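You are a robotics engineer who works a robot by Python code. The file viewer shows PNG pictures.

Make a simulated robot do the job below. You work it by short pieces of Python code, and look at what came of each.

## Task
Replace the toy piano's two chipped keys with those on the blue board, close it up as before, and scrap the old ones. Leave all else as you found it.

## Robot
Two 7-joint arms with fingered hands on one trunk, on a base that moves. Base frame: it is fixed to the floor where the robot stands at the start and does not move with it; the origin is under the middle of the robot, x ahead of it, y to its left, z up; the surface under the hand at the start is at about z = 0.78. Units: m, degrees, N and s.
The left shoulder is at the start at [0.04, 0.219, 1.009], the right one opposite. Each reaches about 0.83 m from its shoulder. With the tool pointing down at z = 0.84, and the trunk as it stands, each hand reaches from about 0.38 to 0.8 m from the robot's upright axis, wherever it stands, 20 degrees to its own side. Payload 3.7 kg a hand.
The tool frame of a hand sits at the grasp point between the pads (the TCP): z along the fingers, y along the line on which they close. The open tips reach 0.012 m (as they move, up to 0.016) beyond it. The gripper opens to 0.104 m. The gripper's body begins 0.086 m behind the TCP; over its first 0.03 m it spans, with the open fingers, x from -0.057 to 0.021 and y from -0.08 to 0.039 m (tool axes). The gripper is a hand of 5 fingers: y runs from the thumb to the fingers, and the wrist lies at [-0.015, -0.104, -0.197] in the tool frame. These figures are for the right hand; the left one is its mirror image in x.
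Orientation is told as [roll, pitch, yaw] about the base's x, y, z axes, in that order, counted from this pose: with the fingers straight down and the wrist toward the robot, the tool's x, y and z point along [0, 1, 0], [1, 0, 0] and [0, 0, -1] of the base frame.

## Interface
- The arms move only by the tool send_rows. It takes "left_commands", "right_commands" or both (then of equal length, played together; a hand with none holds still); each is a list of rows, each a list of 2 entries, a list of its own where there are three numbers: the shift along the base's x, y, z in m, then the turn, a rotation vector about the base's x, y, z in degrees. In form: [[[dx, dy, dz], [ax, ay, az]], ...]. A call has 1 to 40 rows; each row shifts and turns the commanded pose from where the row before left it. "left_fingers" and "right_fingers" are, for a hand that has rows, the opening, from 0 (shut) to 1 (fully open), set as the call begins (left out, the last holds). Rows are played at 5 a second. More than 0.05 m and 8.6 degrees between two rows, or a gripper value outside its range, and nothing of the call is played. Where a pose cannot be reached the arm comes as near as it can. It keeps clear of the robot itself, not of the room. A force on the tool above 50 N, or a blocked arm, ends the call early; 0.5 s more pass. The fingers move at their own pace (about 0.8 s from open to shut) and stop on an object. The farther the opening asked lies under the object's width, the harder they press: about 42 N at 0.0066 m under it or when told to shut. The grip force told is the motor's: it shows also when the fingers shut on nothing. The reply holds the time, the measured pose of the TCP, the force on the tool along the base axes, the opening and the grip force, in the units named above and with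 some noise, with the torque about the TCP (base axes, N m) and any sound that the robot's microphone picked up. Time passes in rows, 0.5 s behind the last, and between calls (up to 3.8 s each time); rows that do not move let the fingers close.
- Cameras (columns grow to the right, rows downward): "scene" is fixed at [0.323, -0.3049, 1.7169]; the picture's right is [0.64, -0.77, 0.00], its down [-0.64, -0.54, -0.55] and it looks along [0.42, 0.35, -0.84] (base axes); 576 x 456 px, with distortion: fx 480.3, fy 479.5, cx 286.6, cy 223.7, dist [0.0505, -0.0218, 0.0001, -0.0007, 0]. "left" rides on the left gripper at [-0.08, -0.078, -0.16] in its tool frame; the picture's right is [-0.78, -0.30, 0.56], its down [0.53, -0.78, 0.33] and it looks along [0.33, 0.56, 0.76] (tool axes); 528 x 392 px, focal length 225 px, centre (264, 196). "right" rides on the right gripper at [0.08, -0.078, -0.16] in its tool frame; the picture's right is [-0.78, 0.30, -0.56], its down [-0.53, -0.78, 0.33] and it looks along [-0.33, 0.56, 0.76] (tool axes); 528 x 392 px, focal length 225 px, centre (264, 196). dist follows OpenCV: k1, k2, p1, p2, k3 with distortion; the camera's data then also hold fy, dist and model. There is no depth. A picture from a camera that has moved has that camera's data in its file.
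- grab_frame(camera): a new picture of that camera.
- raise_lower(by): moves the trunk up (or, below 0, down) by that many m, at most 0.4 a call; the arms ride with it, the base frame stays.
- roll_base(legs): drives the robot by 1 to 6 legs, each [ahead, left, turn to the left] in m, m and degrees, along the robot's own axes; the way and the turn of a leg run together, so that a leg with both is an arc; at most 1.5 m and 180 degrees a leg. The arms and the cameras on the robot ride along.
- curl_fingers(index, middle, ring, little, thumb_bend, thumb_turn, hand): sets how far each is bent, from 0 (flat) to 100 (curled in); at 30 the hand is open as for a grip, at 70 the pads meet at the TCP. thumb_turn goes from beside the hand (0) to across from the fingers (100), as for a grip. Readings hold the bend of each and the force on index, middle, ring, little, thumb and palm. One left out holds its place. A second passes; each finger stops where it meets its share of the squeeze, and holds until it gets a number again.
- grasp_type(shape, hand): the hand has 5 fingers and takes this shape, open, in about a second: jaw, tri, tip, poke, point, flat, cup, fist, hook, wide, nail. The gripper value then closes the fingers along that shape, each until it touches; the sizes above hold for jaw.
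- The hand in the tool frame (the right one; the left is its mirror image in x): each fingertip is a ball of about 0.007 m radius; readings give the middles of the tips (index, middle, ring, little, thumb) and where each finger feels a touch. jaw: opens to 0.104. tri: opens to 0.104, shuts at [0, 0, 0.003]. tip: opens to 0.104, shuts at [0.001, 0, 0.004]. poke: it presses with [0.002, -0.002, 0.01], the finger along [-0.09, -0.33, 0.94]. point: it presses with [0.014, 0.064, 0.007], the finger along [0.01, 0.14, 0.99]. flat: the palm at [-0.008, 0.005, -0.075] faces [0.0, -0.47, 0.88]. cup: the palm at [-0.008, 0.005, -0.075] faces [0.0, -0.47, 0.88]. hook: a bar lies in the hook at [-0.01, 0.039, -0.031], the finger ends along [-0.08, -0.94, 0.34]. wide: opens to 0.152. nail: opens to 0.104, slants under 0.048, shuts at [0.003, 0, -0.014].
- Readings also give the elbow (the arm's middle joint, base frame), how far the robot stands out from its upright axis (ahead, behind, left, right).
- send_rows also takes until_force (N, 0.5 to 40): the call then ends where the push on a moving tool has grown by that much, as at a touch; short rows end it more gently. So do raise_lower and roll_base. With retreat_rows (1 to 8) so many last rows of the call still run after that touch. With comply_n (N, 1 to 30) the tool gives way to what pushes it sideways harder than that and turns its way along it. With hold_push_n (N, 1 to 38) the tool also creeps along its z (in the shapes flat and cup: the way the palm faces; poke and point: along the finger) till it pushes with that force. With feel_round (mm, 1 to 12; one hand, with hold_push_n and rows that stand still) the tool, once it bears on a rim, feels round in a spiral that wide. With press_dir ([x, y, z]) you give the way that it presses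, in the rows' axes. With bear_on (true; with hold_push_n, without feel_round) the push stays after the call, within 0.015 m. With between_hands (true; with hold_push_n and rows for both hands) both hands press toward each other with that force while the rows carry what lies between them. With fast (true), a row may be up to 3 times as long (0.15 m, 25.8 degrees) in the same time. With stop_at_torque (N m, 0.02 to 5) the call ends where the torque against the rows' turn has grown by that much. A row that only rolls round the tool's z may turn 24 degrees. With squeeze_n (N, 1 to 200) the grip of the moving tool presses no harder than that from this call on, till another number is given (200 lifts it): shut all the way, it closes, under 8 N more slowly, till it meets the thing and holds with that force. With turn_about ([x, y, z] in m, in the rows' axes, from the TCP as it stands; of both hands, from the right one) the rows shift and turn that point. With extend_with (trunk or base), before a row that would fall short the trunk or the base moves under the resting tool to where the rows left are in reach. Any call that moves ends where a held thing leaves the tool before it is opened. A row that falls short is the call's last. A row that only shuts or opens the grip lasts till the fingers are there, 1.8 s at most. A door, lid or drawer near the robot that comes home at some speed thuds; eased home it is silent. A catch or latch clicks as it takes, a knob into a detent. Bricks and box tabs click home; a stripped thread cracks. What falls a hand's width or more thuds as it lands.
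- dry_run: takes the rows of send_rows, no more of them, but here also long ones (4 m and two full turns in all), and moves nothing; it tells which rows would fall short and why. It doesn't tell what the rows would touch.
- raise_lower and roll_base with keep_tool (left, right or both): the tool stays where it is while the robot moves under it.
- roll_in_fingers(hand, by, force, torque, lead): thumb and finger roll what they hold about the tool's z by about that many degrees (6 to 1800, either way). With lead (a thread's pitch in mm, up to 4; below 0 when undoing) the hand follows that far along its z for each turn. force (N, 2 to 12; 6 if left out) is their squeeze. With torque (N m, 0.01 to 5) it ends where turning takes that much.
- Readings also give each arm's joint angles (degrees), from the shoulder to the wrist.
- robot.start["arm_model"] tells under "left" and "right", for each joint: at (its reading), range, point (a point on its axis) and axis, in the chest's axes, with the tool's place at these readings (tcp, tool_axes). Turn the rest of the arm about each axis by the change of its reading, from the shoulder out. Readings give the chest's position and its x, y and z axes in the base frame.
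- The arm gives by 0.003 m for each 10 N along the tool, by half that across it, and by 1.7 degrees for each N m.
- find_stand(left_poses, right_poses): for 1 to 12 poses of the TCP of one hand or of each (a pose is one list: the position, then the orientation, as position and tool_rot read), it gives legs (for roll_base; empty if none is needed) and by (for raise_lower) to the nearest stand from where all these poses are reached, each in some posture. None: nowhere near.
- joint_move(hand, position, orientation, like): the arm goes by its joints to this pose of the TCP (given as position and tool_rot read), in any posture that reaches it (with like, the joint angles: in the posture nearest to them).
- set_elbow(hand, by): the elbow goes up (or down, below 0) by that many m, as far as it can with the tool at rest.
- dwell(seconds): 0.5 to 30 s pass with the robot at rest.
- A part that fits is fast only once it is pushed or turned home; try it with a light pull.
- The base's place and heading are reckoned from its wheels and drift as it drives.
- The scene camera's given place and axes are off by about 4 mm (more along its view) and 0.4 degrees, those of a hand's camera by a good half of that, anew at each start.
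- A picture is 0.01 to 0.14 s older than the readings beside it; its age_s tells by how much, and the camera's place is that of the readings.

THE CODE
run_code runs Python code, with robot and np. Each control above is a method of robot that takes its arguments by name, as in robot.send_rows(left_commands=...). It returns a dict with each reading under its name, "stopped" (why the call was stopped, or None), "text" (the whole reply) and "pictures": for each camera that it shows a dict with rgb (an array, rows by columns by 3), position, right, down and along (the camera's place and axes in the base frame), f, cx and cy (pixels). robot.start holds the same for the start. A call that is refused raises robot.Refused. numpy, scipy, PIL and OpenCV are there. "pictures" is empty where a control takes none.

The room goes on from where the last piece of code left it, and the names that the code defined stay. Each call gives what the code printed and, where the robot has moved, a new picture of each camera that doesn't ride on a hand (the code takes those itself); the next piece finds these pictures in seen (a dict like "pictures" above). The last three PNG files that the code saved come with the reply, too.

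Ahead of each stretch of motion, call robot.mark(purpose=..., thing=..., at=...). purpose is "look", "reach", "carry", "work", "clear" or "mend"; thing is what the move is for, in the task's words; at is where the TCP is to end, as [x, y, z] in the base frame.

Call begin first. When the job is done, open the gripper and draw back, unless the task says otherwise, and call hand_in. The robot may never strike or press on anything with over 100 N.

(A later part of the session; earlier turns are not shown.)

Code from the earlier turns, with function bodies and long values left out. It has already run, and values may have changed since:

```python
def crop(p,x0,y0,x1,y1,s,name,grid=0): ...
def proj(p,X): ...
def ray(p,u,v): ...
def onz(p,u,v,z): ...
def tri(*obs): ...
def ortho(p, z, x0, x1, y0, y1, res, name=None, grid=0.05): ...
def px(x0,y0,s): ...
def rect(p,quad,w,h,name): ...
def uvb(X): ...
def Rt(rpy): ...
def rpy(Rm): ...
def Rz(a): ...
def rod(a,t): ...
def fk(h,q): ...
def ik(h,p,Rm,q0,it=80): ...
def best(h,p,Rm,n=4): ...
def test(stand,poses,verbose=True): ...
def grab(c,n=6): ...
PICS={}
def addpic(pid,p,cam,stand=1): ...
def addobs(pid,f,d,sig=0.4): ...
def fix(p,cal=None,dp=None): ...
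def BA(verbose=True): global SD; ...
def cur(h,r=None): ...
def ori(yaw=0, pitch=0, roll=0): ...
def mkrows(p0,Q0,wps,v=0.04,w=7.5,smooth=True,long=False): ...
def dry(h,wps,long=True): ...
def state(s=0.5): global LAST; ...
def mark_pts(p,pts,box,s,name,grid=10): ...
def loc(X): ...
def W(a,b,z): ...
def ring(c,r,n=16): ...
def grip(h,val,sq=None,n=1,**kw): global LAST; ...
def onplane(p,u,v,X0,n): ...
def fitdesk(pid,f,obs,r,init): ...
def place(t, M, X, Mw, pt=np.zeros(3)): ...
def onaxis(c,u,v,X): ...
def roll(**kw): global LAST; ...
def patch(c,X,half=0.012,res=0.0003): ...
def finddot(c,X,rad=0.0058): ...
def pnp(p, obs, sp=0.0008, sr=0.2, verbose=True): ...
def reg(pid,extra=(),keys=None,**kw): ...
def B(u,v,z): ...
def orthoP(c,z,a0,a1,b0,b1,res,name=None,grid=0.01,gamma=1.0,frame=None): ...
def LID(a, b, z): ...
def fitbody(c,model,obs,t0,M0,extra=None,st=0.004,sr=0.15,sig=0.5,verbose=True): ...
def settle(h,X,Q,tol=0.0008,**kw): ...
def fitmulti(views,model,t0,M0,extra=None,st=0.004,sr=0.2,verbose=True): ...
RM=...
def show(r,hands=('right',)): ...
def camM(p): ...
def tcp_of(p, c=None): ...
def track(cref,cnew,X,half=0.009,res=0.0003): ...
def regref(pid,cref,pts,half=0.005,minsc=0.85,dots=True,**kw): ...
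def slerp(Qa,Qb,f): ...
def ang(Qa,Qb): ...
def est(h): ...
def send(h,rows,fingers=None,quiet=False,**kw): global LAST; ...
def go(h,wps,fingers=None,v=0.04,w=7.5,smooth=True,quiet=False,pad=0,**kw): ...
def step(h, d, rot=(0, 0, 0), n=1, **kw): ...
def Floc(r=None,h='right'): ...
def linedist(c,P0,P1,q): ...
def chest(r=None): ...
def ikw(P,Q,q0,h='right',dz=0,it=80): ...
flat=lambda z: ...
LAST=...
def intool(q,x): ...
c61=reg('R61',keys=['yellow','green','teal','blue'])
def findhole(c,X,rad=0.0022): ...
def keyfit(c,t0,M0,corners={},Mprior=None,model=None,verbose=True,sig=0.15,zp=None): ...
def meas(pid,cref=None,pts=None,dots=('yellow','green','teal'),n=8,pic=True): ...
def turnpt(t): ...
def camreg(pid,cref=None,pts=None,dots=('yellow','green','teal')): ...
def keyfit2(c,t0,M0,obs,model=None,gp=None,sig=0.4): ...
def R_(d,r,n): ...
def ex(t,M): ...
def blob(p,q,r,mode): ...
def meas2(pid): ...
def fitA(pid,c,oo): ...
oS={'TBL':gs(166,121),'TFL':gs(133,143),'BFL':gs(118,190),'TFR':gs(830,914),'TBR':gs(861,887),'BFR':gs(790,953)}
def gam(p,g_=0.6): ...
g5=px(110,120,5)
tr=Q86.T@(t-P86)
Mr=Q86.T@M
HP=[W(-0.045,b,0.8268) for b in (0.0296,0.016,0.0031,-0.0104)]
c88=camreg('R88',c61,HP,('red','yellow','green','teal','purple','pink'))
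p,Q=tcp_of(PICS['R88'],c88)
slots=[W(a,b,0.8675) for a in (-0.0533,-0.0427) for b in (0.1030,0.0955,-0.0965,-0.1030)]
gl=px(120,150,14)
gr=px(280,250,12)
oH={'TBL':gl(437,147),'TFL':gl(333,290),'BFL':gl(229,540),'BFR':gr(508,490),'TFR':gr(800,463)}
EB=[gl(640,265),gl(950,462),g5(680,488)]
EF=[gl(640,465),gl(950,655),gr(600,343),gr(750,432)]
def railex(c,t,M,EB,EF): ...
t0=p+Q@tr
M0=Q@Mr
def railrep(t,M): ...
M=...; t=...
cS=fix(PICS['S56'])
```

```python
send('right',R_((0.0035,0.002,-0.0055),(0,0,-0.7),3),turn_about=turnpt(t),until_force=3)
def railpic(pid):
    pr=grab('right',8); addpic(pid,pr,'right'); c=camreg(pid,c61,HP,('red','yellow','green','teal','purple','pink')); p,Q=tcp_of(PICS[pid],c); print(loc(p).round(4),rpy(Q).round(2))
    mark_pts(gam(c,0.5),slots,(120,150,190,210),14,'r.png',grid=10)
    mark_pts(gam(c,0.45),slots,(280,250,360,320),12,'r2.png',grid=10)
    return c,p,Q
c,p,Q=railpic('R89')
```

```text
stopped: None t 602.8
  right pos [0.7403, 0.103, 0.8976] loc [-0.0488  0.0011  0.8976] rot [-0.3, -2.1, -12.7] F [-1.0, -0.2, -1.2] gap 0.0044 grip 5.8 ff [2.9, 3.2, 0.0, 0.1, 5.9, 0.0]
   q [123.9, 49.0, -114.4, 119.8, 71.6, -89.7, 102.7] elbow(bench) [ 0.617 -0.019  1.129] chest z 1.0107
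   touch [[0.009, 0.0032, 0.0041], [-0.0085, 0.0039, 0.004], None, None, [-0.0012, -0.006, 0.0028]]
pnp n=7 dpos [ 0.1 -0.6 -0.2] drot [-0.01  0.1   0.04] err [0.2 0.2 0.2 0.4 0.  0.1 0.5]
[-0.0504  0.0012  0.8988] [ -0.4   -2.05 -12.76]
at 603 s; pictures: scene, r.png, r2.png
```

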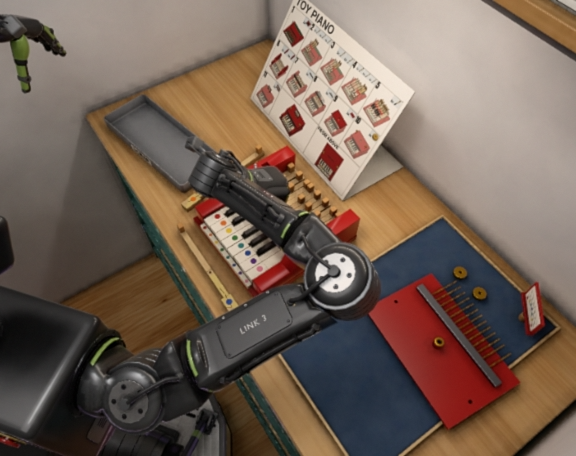

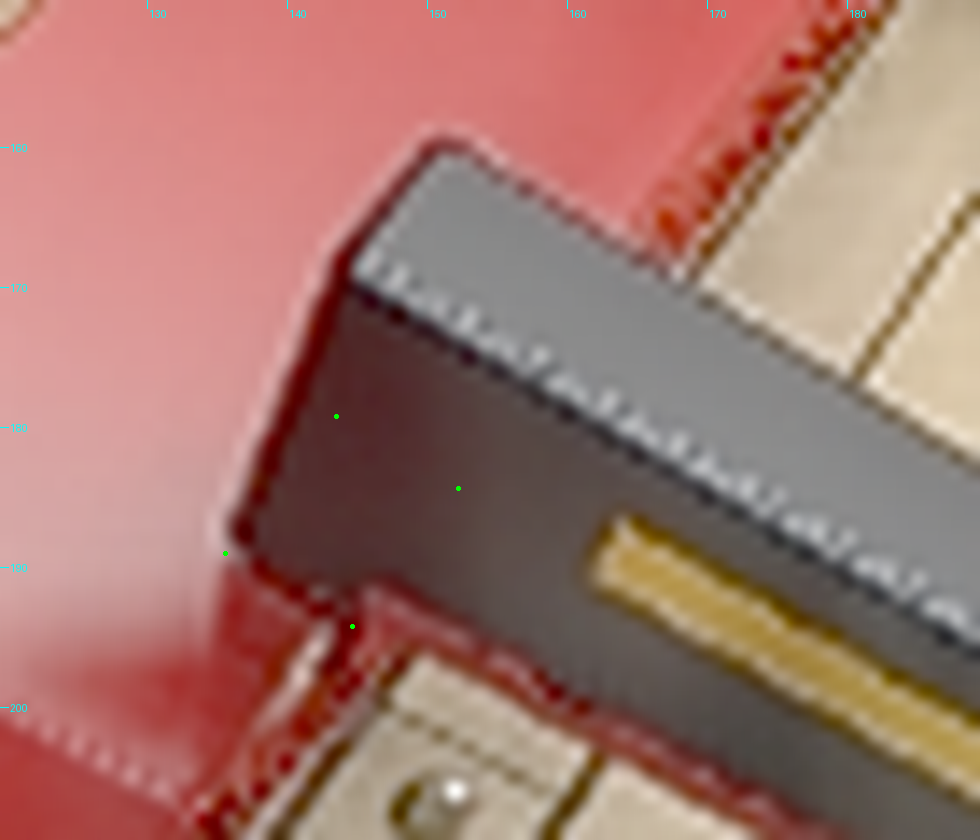

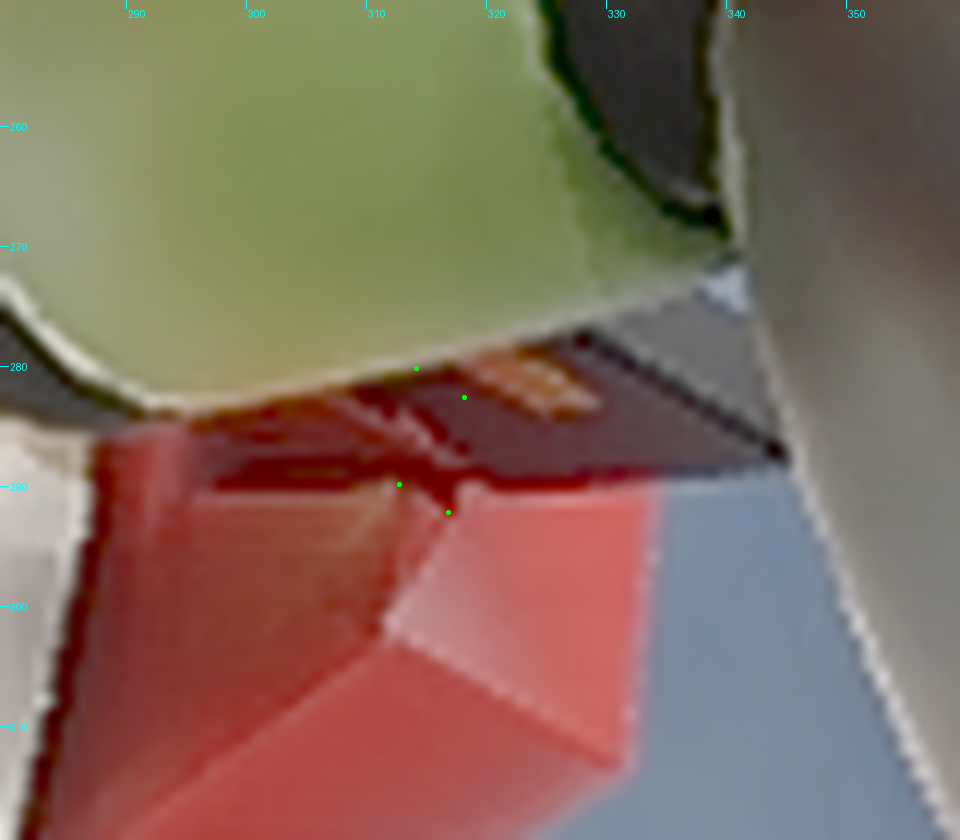

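```python
RM2={k:(v[0],np.sign(v[1])*0.1015,v[2]) for k,v in RM.items()}
oH={'TBL':gl(445,132),'TFL':gl(338,270),'BFL':gl(226,533),'BFR':gr(505,490),'TFR':gr(800,465)}
EB=[gl(700,288),gl(950,450)]; EF=[gl(640,458),gl(950,645),gr(600,348),gr(750,436)]
t0=p+Q@tr; M0=Q@Mr
t,M=fitmulti([(c,oH,0.35)],RM2,t0,M0,extra=lambda t,M:np.r_[railex(c,t,M,EB,EF),(t[2]-t0[2])/0.0005],st=0.004,sr=0.1)
railrep(t,M)
for z in (0.8675,0.870,0.873): print(z,'BFL',loc(onz(c,*oH['BFL'],z)).round(4),'BFR',loc(onz(c,*oH['BFR'],z+0.004)).round(4))
```

```text
res/sig [-0.9  1.7 -0.7 -0.9  3.2  0.7 -1.2  0.3 -0.4 -0.1 -0.4  0.   0.4 -0.2  0.1  0.1 -1.3 -0.2  1.5  1.9  0.1  0.   3.3] 
 origin [-0.048   0.0021  0.905 ] rot [-1.65  0.75  0.04] sd [0.5 0.2 0.8] [0.6 0.6 0.3]
 left foot [-0.0485  0.1021  0.8701] right foot [-0.0483 -0.0998  0.8759] top [-0.048   0.0021  0.905 ]
0.8675 BFL [-0.0522  0.1036  0.8675] BFR [-0.0505 -0.1055  0.8715]
0.87 BFL [-0.0533  0.1034  0.87  ] BFR [-0.0516 -0.1029  0.874 ]
0.873 BFL [-0.0546  0.103   0.873 ] BFR [-0.0529 -0.0998  0.877 ]
at 603 s; pictures: none, as the robot has not moved
```

```python
send('right',R_((0.0006,-0.0014,-0.0005),(0,0,-0.1),2)+R_((0,0,-0.0065),(0,0,0),4),turn_about=turnpt(t),until_force=3)
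c,p,Q=railpic('R90')
```

```text
stopped: None t 604.3
  right pos [0.7402, 0.1009, 0.8927] loc [-0.0484 -0.001   0.8927] rot [-0.3, -2.1, -12.7] F [0.7, 0.2, -0.6] gap 0.0044 grip 6.2 ff [2.8, 3.3, 0.0, 0.0, 5.9, 0.1]
   q [123.3, 49.7, -114.7, 120.2, 70.5, -89.4, 102.9] elbow(bench) [ 0.62  -0.018  1.125] chest z 1.0107
   touch [[0.0092, 0.003, 0.0044], [-0.0096, 0.0036, 0.003], None, None, [-0.0009, -0.0062, 0.0033]]
pnp n=8 dpos [-0.4  0.   0.5] drot [-0.21  0.05  0.03] err [0.4 0.2 0.2 0.4 0.1 0.1 0.5 0.3]
[-0.0487 -0.0019  0.8927] [ -0.32  -1.94 -12.74]
at 604 s; pictures: scene, r.png, r2.png
```

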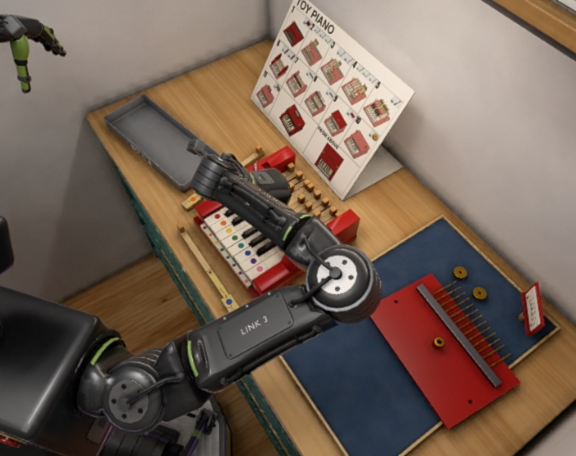

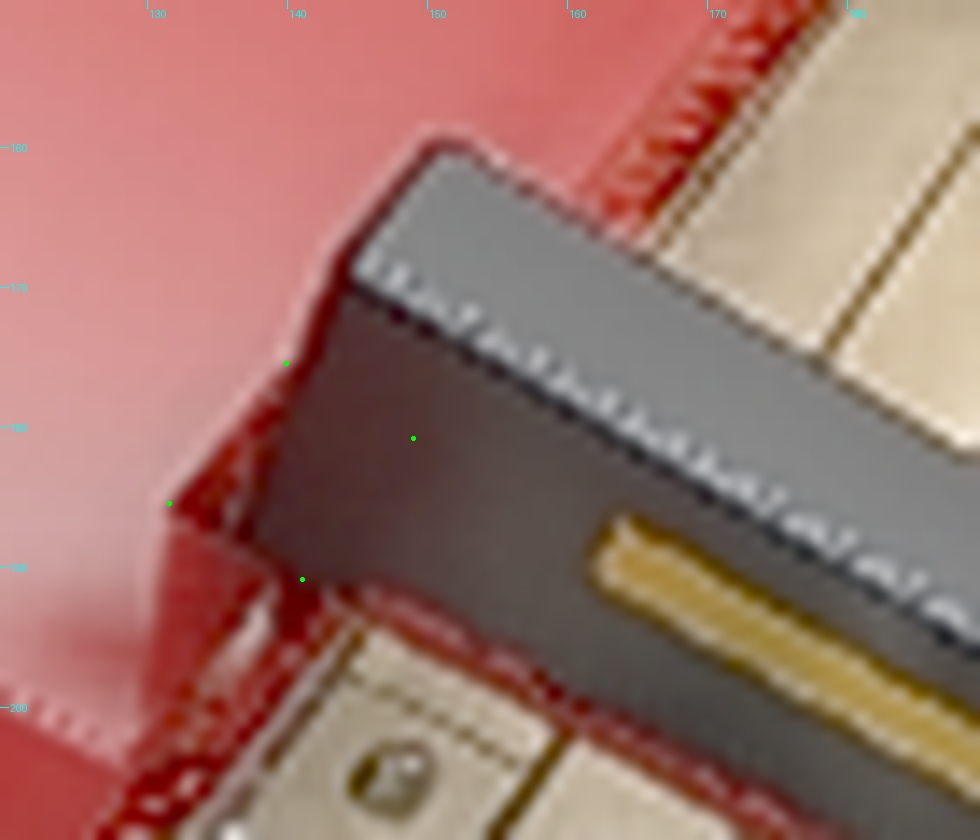

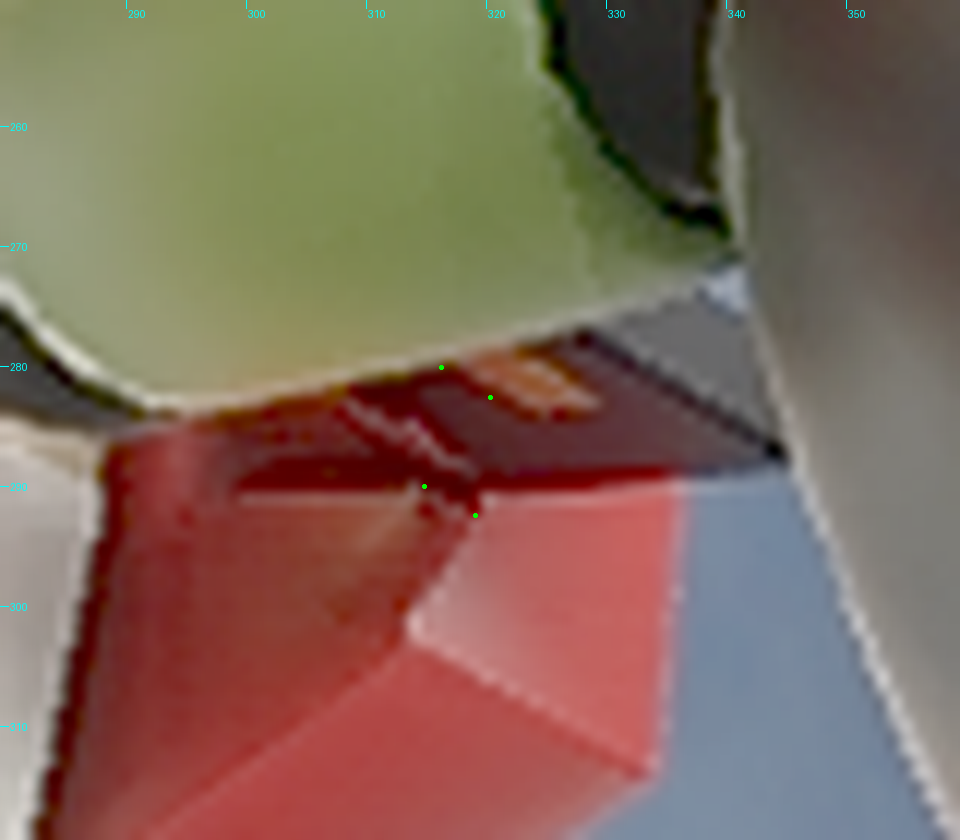

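```python
send('right',R_((-0.0010,0.0012,0),(0,0,0),2)+R_((0,0,-0.008),(0,0,0),4),until_force=3)
c,p,Q=railpic('R91')
```

```text
stopped: None t 605.8
  right pos [0.7393, 0.1009, 0.8847] loc [-0.0493 -0.0012  0.8847] rot [-0.4, -2.1, -12.7] F [0.6, 0.0, 0.5] gap 0.005 grip 6.0 ff [2.9, 3.3, 0.0, 0.2, 5.9, 0.0]
   q [122.3, 49.5, -115.0, 120.7, 69.6, -89.1, 104.0] elbow(bench) [ 0.621 -0.018  1.122] chest z 1.0107
   touch [[0.0094, 0.0035, 0.0034], [-0.0083, 0.0033, 0.0044], None, None, [0.0004, -0.0059, 0.0031]]
pnp n=6 dpos [-0.8  1.   0.5] drot [-0.15 -0.2   0.03] err [0.2 0.2 0.2 0.4 0.1 0. ]
[-0.0503 -0.0008  0.8851] [ -0.23  -1.91 -12.7 ]
at 606 s; pictures: scene, r.png, r2.png
```

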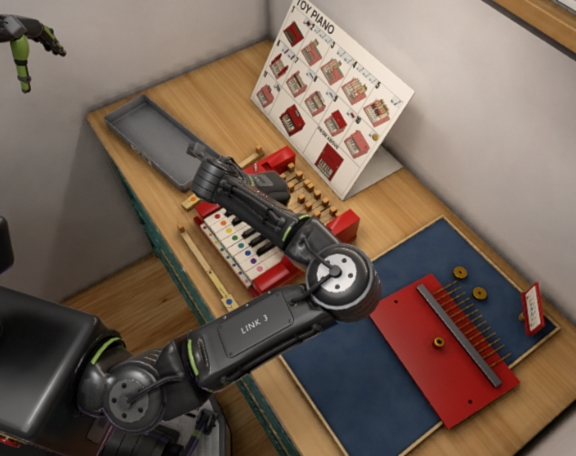

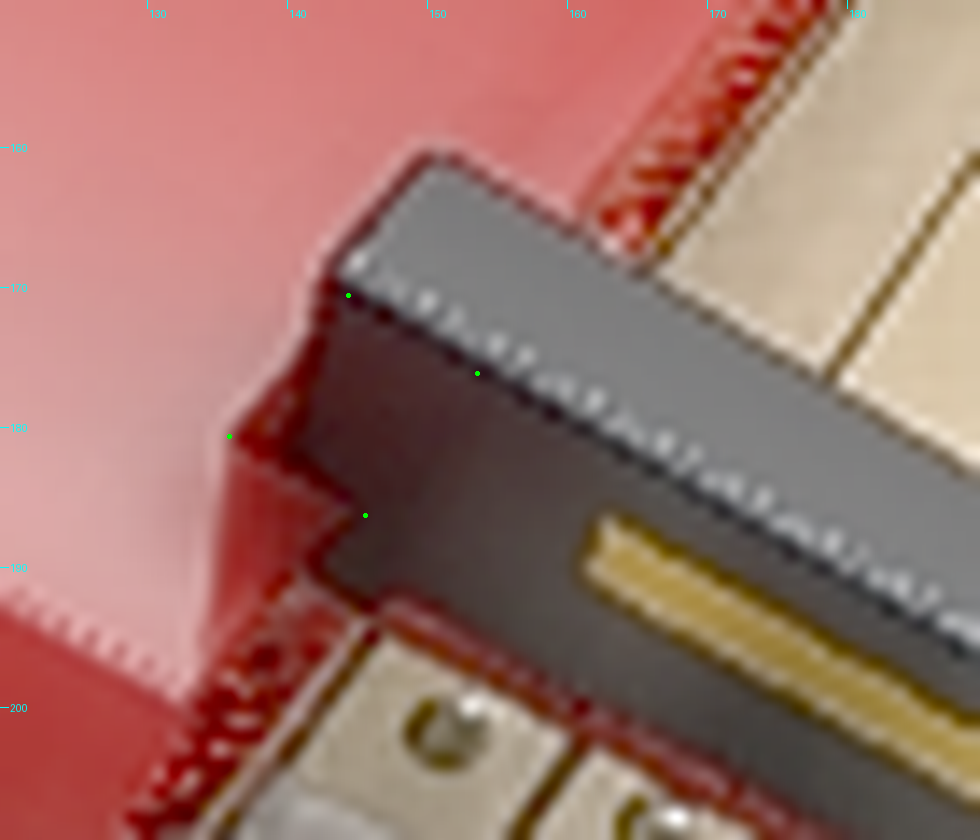

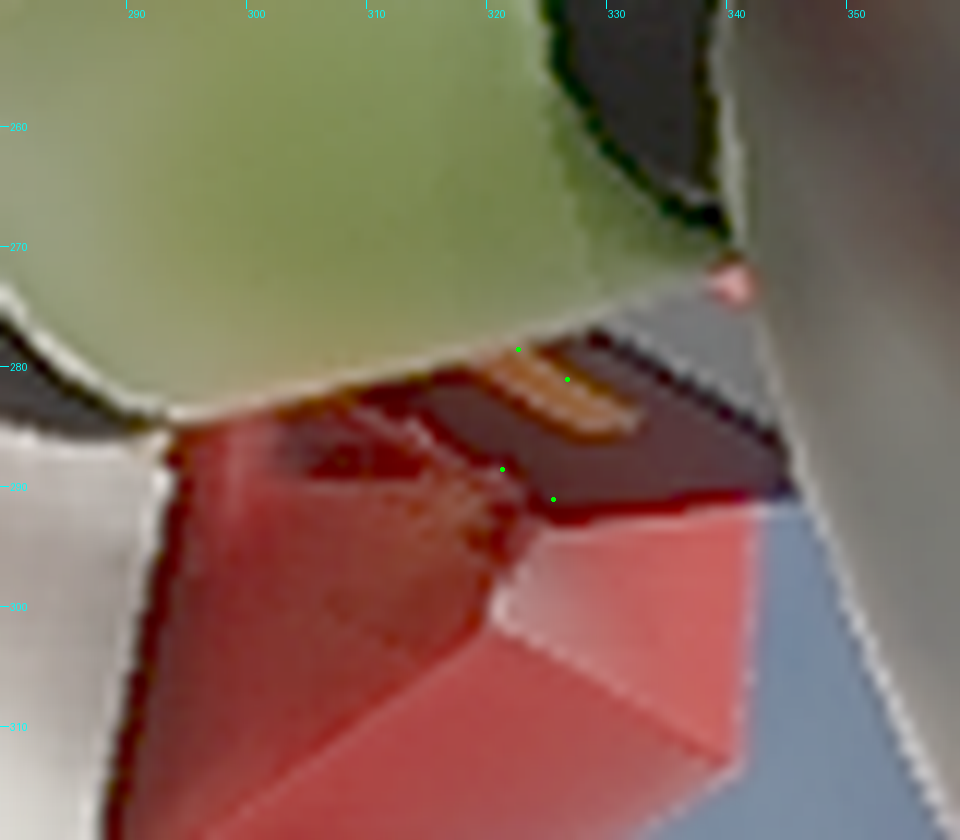

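```python
oH={'TBL':gl(436,146),'TFL':gl(326,268),'BFR':gr(548,528)}
EB=[gl(660,270),gl(950,462)]; EF=[gl(640,457),gl(950,650),gr(600,340),gr(770,437)]
t0=p+Q@tr; M0=Q@Mr
t,M=fitmulti([(c,oH,0.35)],RM2,t0,M0,extra=lambda t,M:np.r_[railex(c,t,M,EB,EF),(t[2]-t0[2]-0.001)/0.001,((t+M@[0,-0.1015,-0.032])[2]-0.8672)/0.0005,linedist(c,t+M@[-0.0045,-0.1015,0],t+M@[-0.0045,-0.1015,-0.032],gr(790,502))/0.5],st=0.004,sr=0.1)
railrep(t,M)
for z in (0.8675,0.866): print(z,'BFR',loc(onz(c,*oH['BFR'],z)).round(4))
print(loc(onz(c,*gr(495,612),0.8675)),loc(onz(c,*gr(740,768),0.8675)))
print(LAST['right_fingertips'])
```

```text
res/sig [-0.3  0.7  0.3 -0.1 -0.2 -0.2 -0.5  0.3  0.5 -0.7  0.4 -0.1 -1.9  0.1  0.7  2.1 -0.6 -1.1  1.1  0.6 -1. ] 
 origin [-0.0482  0.0011  0.8917] rot [-4.35  1.77 -1.36] sd [0.6 0.3 1. ] [0.7 0.9 0.4]
 left foot [-0.0471  0.0994  0.8522] right foot [-0.0514 -0.102   0.8675] top [-0.0482  0.0011  0.8917]
0.8675 BFR [-0.0559 -0.1027  0.8675]
0.866 BFR [-0.0552 -0.1043  0.866 ]
[-0.0647 -0.0977  0.8675] [-0.0663 -0.1294  0.8675]
[[0.0082, 0.0092, 0.0037], [-0.0084, 0.0082, 0.0041], [-0.0247, -0.0047, -0.0662], [-0.0369, -0.006, -0.0706], [-0.0005, -0.0127, 0.0029]]
at 606 s; pictures: none, as the robot has not moved
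```

```python
rf=t+M@np.array([0,-0.1015,-0.032])
send('right',R_((0,0,0.0015),(2.3,0,0),2)+R_((0.0035,0.0008,0),(0,0,1.0),3),turn_about=turnpt(rf),until_force=3)
c,p,Q=railpic('R92')
```

```text
stopped: None t 607.2
  right pos [0.7416, 0.1006, 0.8904] loc [-0.047  -0.001   0.8904] rot [2.2, -2.0, -12.2] F [0.5, 0.0, 0.5] gap 0.0049 grip 6.3 ff [2.9, 3.1, 0.0, 0.1, 6.1, 0.0]
   q [122.6, 51.5, -114.2, 121.2, 69.2, -87.6, 103.3] elbow(bench) [ 0.621 -0.026  1.119] chest z 1.0107
   touch [[0.0088, 0.0041, 0.004], [-0.008, 0.003, 0.0041], None, None, [-0.0003, -0.0066, 0.003]]
pnp n=7 dpos [-0.5 -0.9 -0.6] drot [-0.08  0.05 -0.06] err [0.2 0.2 0.3 0.4 0.  0.1 0.4]
[-0.0484 -0.0006  0.8906] [  1.96  -1.91 -12.26]
at 607 s; pictures: scene, r.png, r2.png
```

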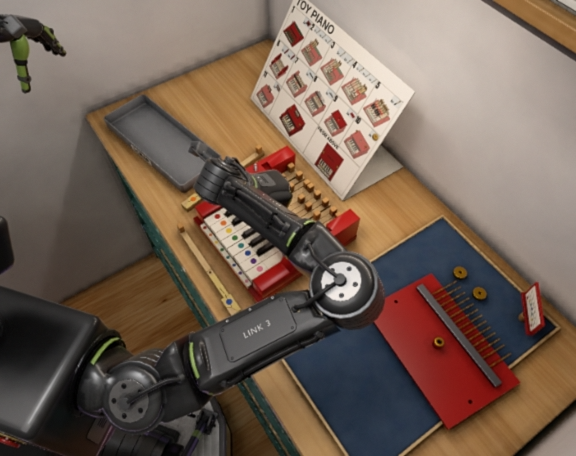

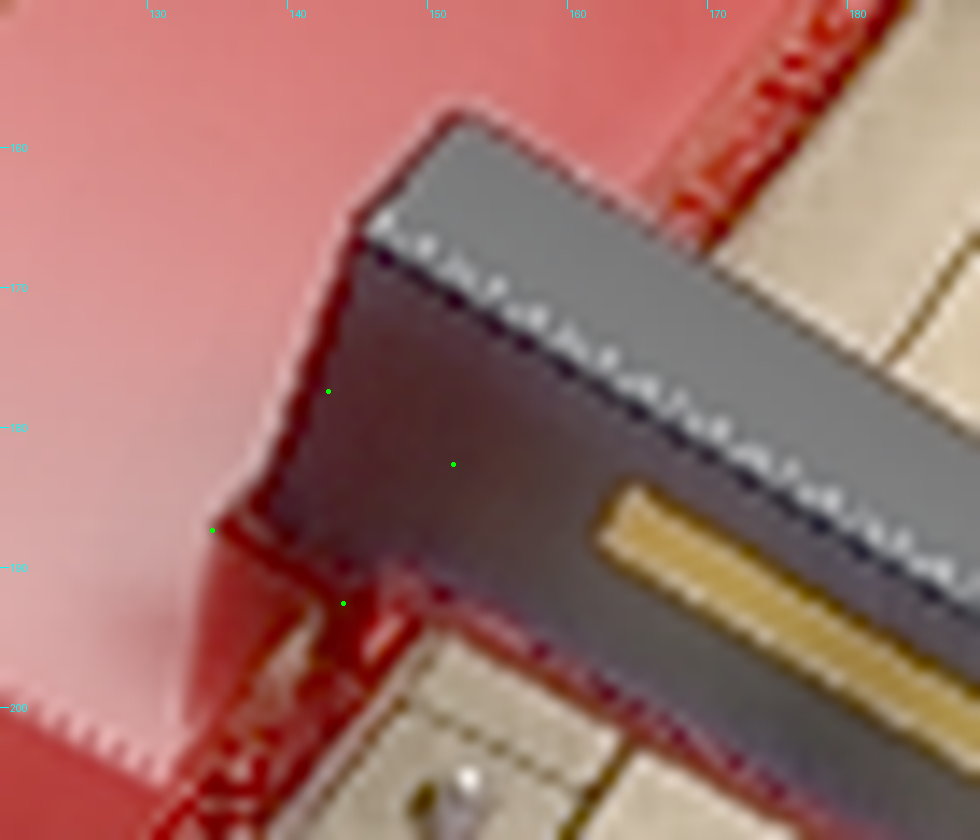

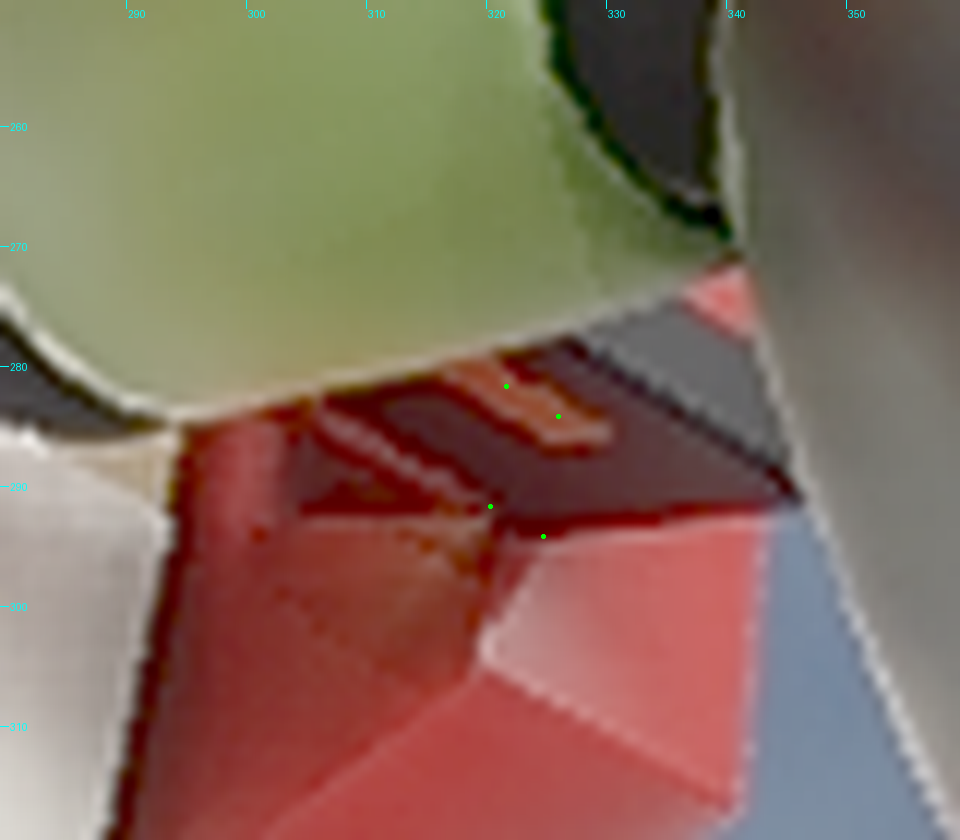

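```python
oH={'TBL':gl(458,106),'TFL':gl(350,230),'TFR':gr(805,500)}
EB=[gl(700,252),gl(950,405)]; EF=[gl(640,408),gl(950,605),gr(600,360),gr(770,468)]
t0=p+Q@tr; M0=Q@Mr
exx=lambda t,M:np.r_[railex(c,t,M,EB,EF),(t[2]-t0[2]-0.001)/0.001,[linedist(c,t+M@[-0.0045,-0.1015,0],t+M@[-0.0045,-0.1015,-0.032],q)/0.5 for q in (gr(740,508),gr(560,532))],linedist(c,t+M@[-0.0045,0.1015,0],t+M@[-0.0045,0.1015,-0.032],gl(255,480))/0.5]
t,M=fitmulti([(c,oH,0.35)],RM2,t0,M0,extra=exx,st=0.004,sr=0.1)
railrep(t,M)
mark_pts(gam(c,0.45),slots+[t+M@np.array(RM2[k]) for k in RM2],(300,265,350,310),19,'r2.png',grid=10)
crop(gam(PICS['R92'],0.45),300,265,350,310,19,'r.png')
```

```text
res/sig [ 0.1  0.4  0.1 -1.1  0.5 -0.7 -0.5  0.1  0.6 -0.2  0.5 -0.1 -1.2 -2.1  0.5  1.  -1.3 -0.9  1.4 -0.4 -0.5  0.5] 
 origin [-0.0464  0.0006  0.8975] rot [ 0.32  3.13 -0.79] sd [0.5 0.3 0.8] [0.7 1.1 0.4]
 left foot [-0.0467  0.1018  0.8661] right foot [-0.0496 -0.1002  0.865 ] top [-0.0464  0.0006  0.8975]
at 607 s; pictures: r2.png, r.png
```

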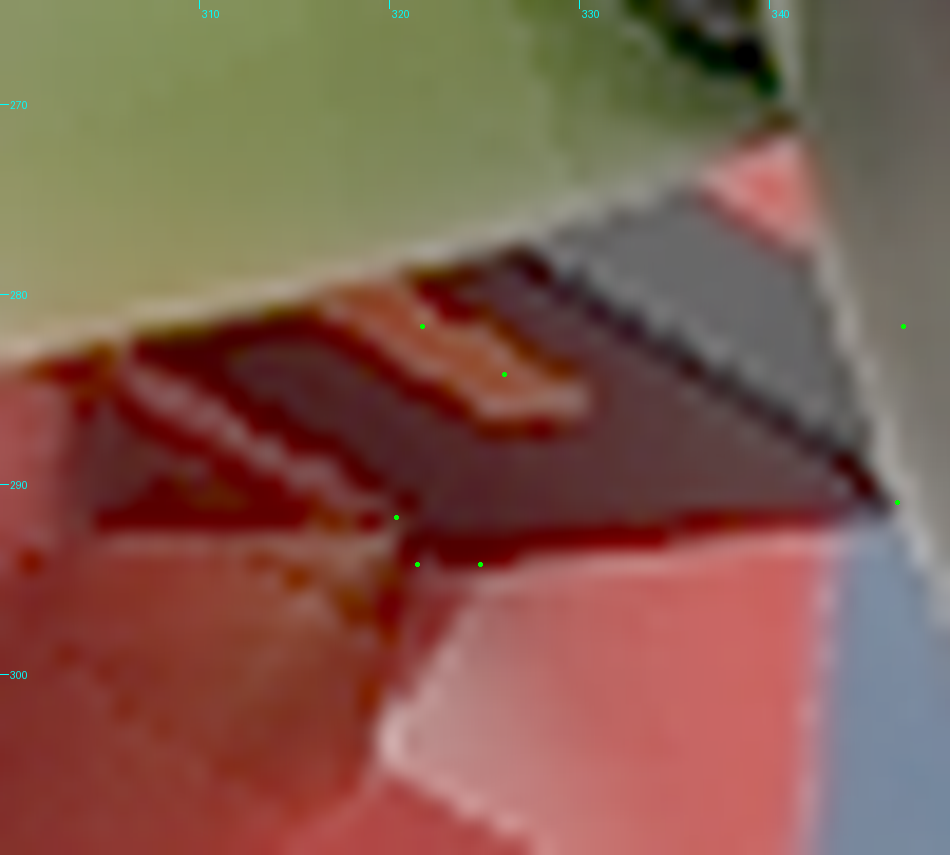

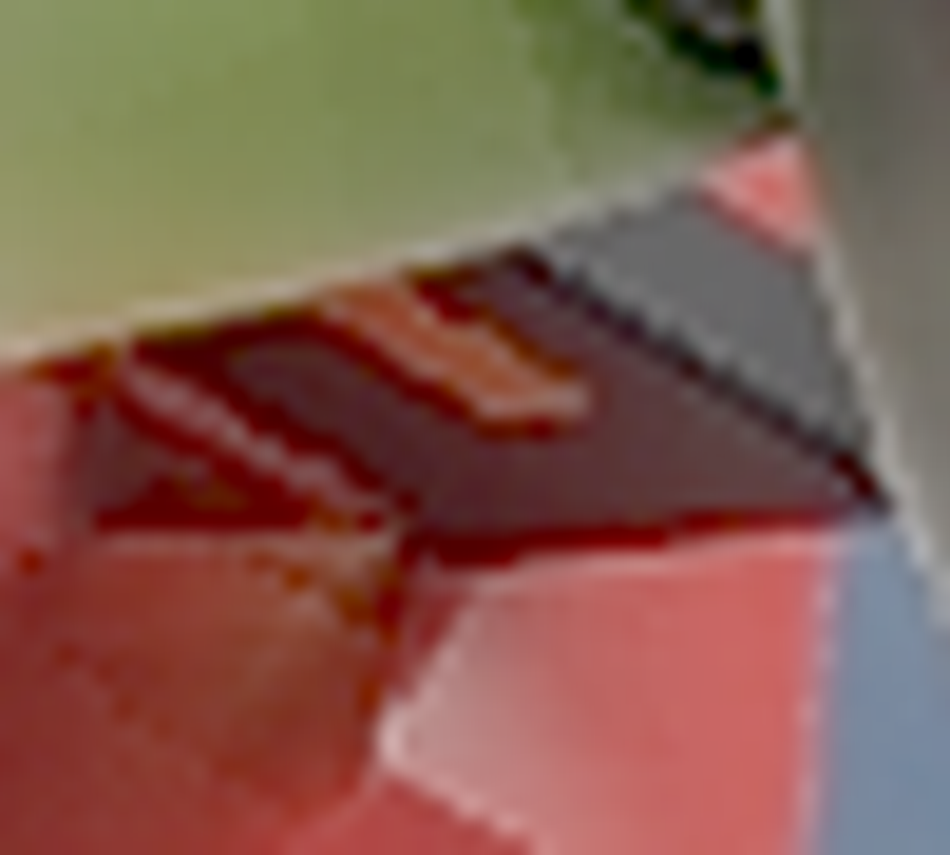

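```python
mf=t+M@np.array([0,0,-0.032])
send('right',R_((0.0004,-0.0004,0.0008),(0,-2.3,1.0),3)+R_((0,0,-0.004),(0,0,0),3),turn_about=turnpt(mf),until_force=3)
c,p,Q=railpic('R93')
```

```text
stopped: None t 608.8
  right pos [0.739, 0.1008, 0.8874] loc [-0.0496 -0.0014  0.8874] rot [2.1, -4.3, -11.4] F [-0.2, 0.1, 0.2] gap 0.006 grip 5.8 ff [2.6, 2.8, 0.0, 0.0, 5.5, 0.0]
   q [123.8, 51.3, -116.3, 123.4, 66.7, -87.0, 105.0] elbow(bench) [ 0.616 -0.027  1.12 ] chest z 1.0085
   touch [[0.0088, 0.0033, 0.0035], [-0.0083, 0.0019, 0.004], None, None, [0.0007, -0.0066, 0.0038]]
pnp n=9 dpos [-0.  -0.5 -0.7] drot [-0.13 -0.    0.02] err [0.2 0.2 0.3 0.4 0.1 0.1 0.1 0.3 0.4]
[-0.0496 -0.0016  0.8874] [  1.92  -4.16 -11.27]
at 609 s; pictures: scene, r.png, r2.png
```

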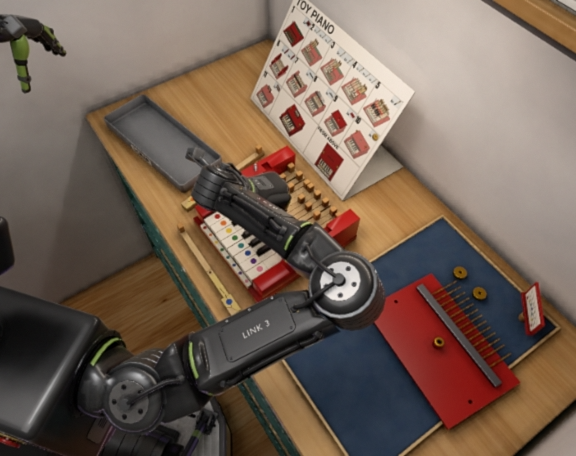

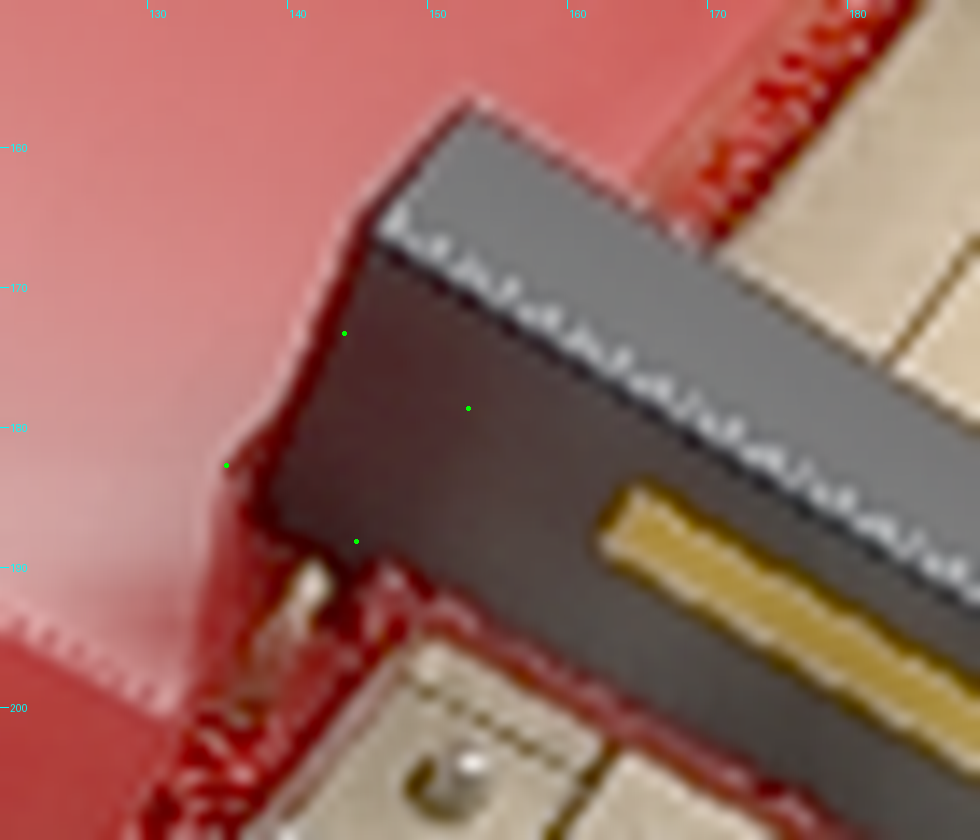

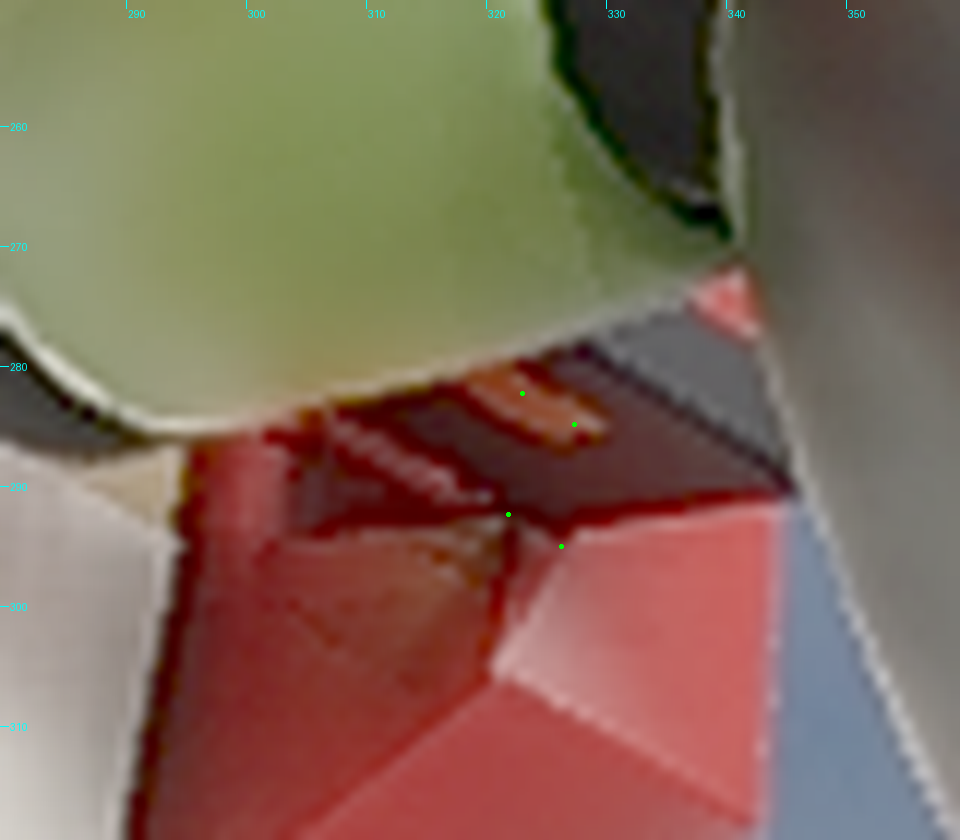

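```python
rf=W(-0.048,-0.101,0.862)
send('right',R_((0.0003,0,0.0003),(0,0,-0.7),2)+R_((0,0,-0.003),(0,0,0),3),turn_about=turnpt(rf),until_force=3)
c,p,Q=railpic('R94')
```

```text
stopped: None t 609.9
  right pos [0.7424, 0.1002, 0.8846] loc [-0.0461 -0.0012  0.8846] rot [2.2, -4.3, -11.8] F [0.1, 0.4, -0.8] gap 0.0061 grip 5.5 ff [2.6, 2.9, 0.0, 0.1, 5.5, 0.0]
   q [123.4, 51.2, -116.4, 123.0, 66.5, -87.1, 105.3] elbow(bench) [ 0.618 -0.025  1.121] chest z 1.0085
   touch [[0.0086, 0.0026, 0.0046], [-0.0082, 0.0022, 0.0041], None, None, [0.0003, -0.0071, 0.0031]]
pnp n=8 dpos [0.4 0.5 1. ] drot [-0.02  0.07  0.02] err [0.4 0.1 0.3 0.4 0.2 0.1 0.3 0.3]
[-0.048  -0.0016  0.8855] [  1.95  -4.33 -11.81]
at 610 s; pictures: scene, r.png, r2.png
```

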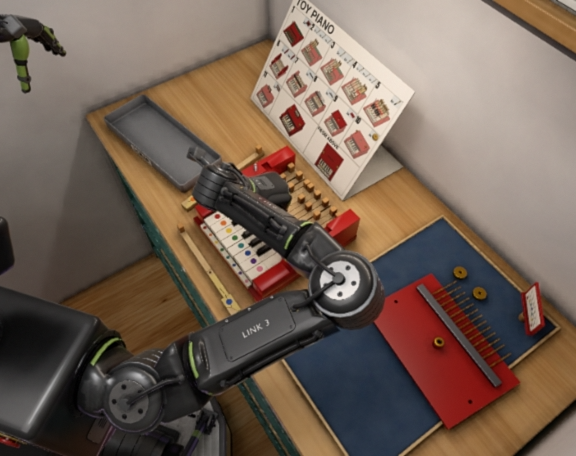

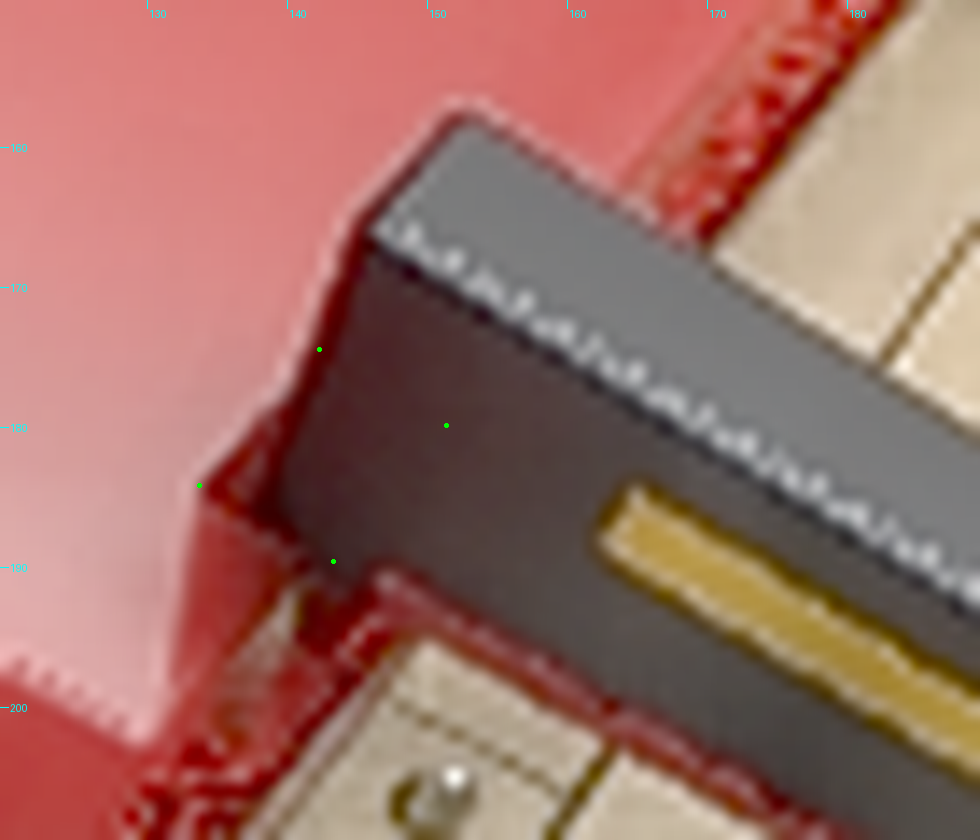

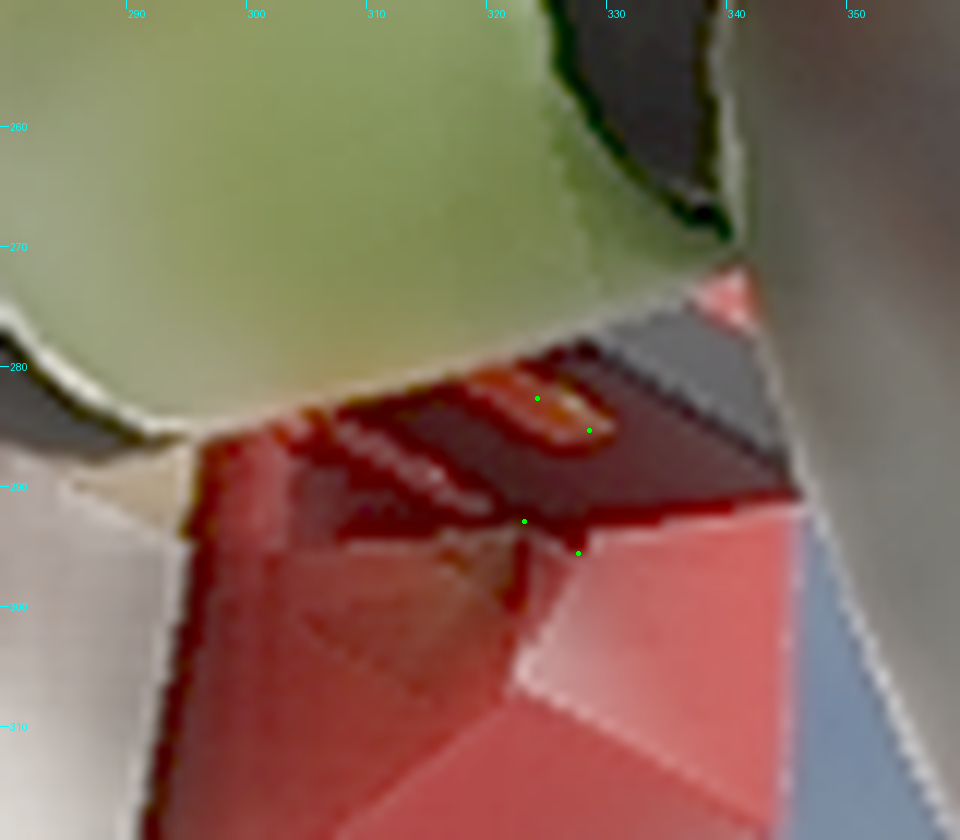

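```python
send('right',R_((-0.0004,0.0004,-0.020),(0,0,0),6)+R_((0,0,-0.008),(0,0,0),4),until_force=2.5)
print(Floc())
c,p,Q=railpic('R95')
crop(gam(PICS['R95'],0.7),90,90,370,330,3.6,'r.png')
```

```text
stopped: stopped in row 10 (right hand): the force on the tool changed by as much as was asked; the commanded pose now lies on the row's line, as far along as the tool got t 612.8
  right pos [0.7427, 0.1012, 0.8558] loc [-0.046  -0.0002  0.8558] rot [2.2, -4.3, -11.8] F [-0.7, -0.3, 0.7] gap 0.0063 grip 5.5 ff [2.7, 3.0, 0.0, 0.0, 5.9, 0.0]
   q [119.6, 50.9, -117.7, 123.8, 62.2, -85.8, 108.3] elbow(bench) [ 0.625 -0.023  1.105] chest z 1.0085
   touch [[0.009, 0.0034, 0.0035], [-0.0086, 0.0035, 0.0037], None, None, [-0.0005, -0.0074, 0.0024]]
[-0.62 -0.45  0.7 ]
pnp n=6 dpos [ 0.6 -0.1  0.4] drot [0.06 0.08 0.1 ] err [0.1 0.2 0.3 0.5 0.1 0.1]
[-0.0482 -0.0001  0.8573] [  2.01  -4.4  -11.77]
at 613 s; pictures: scene, r2.png, r.png
```

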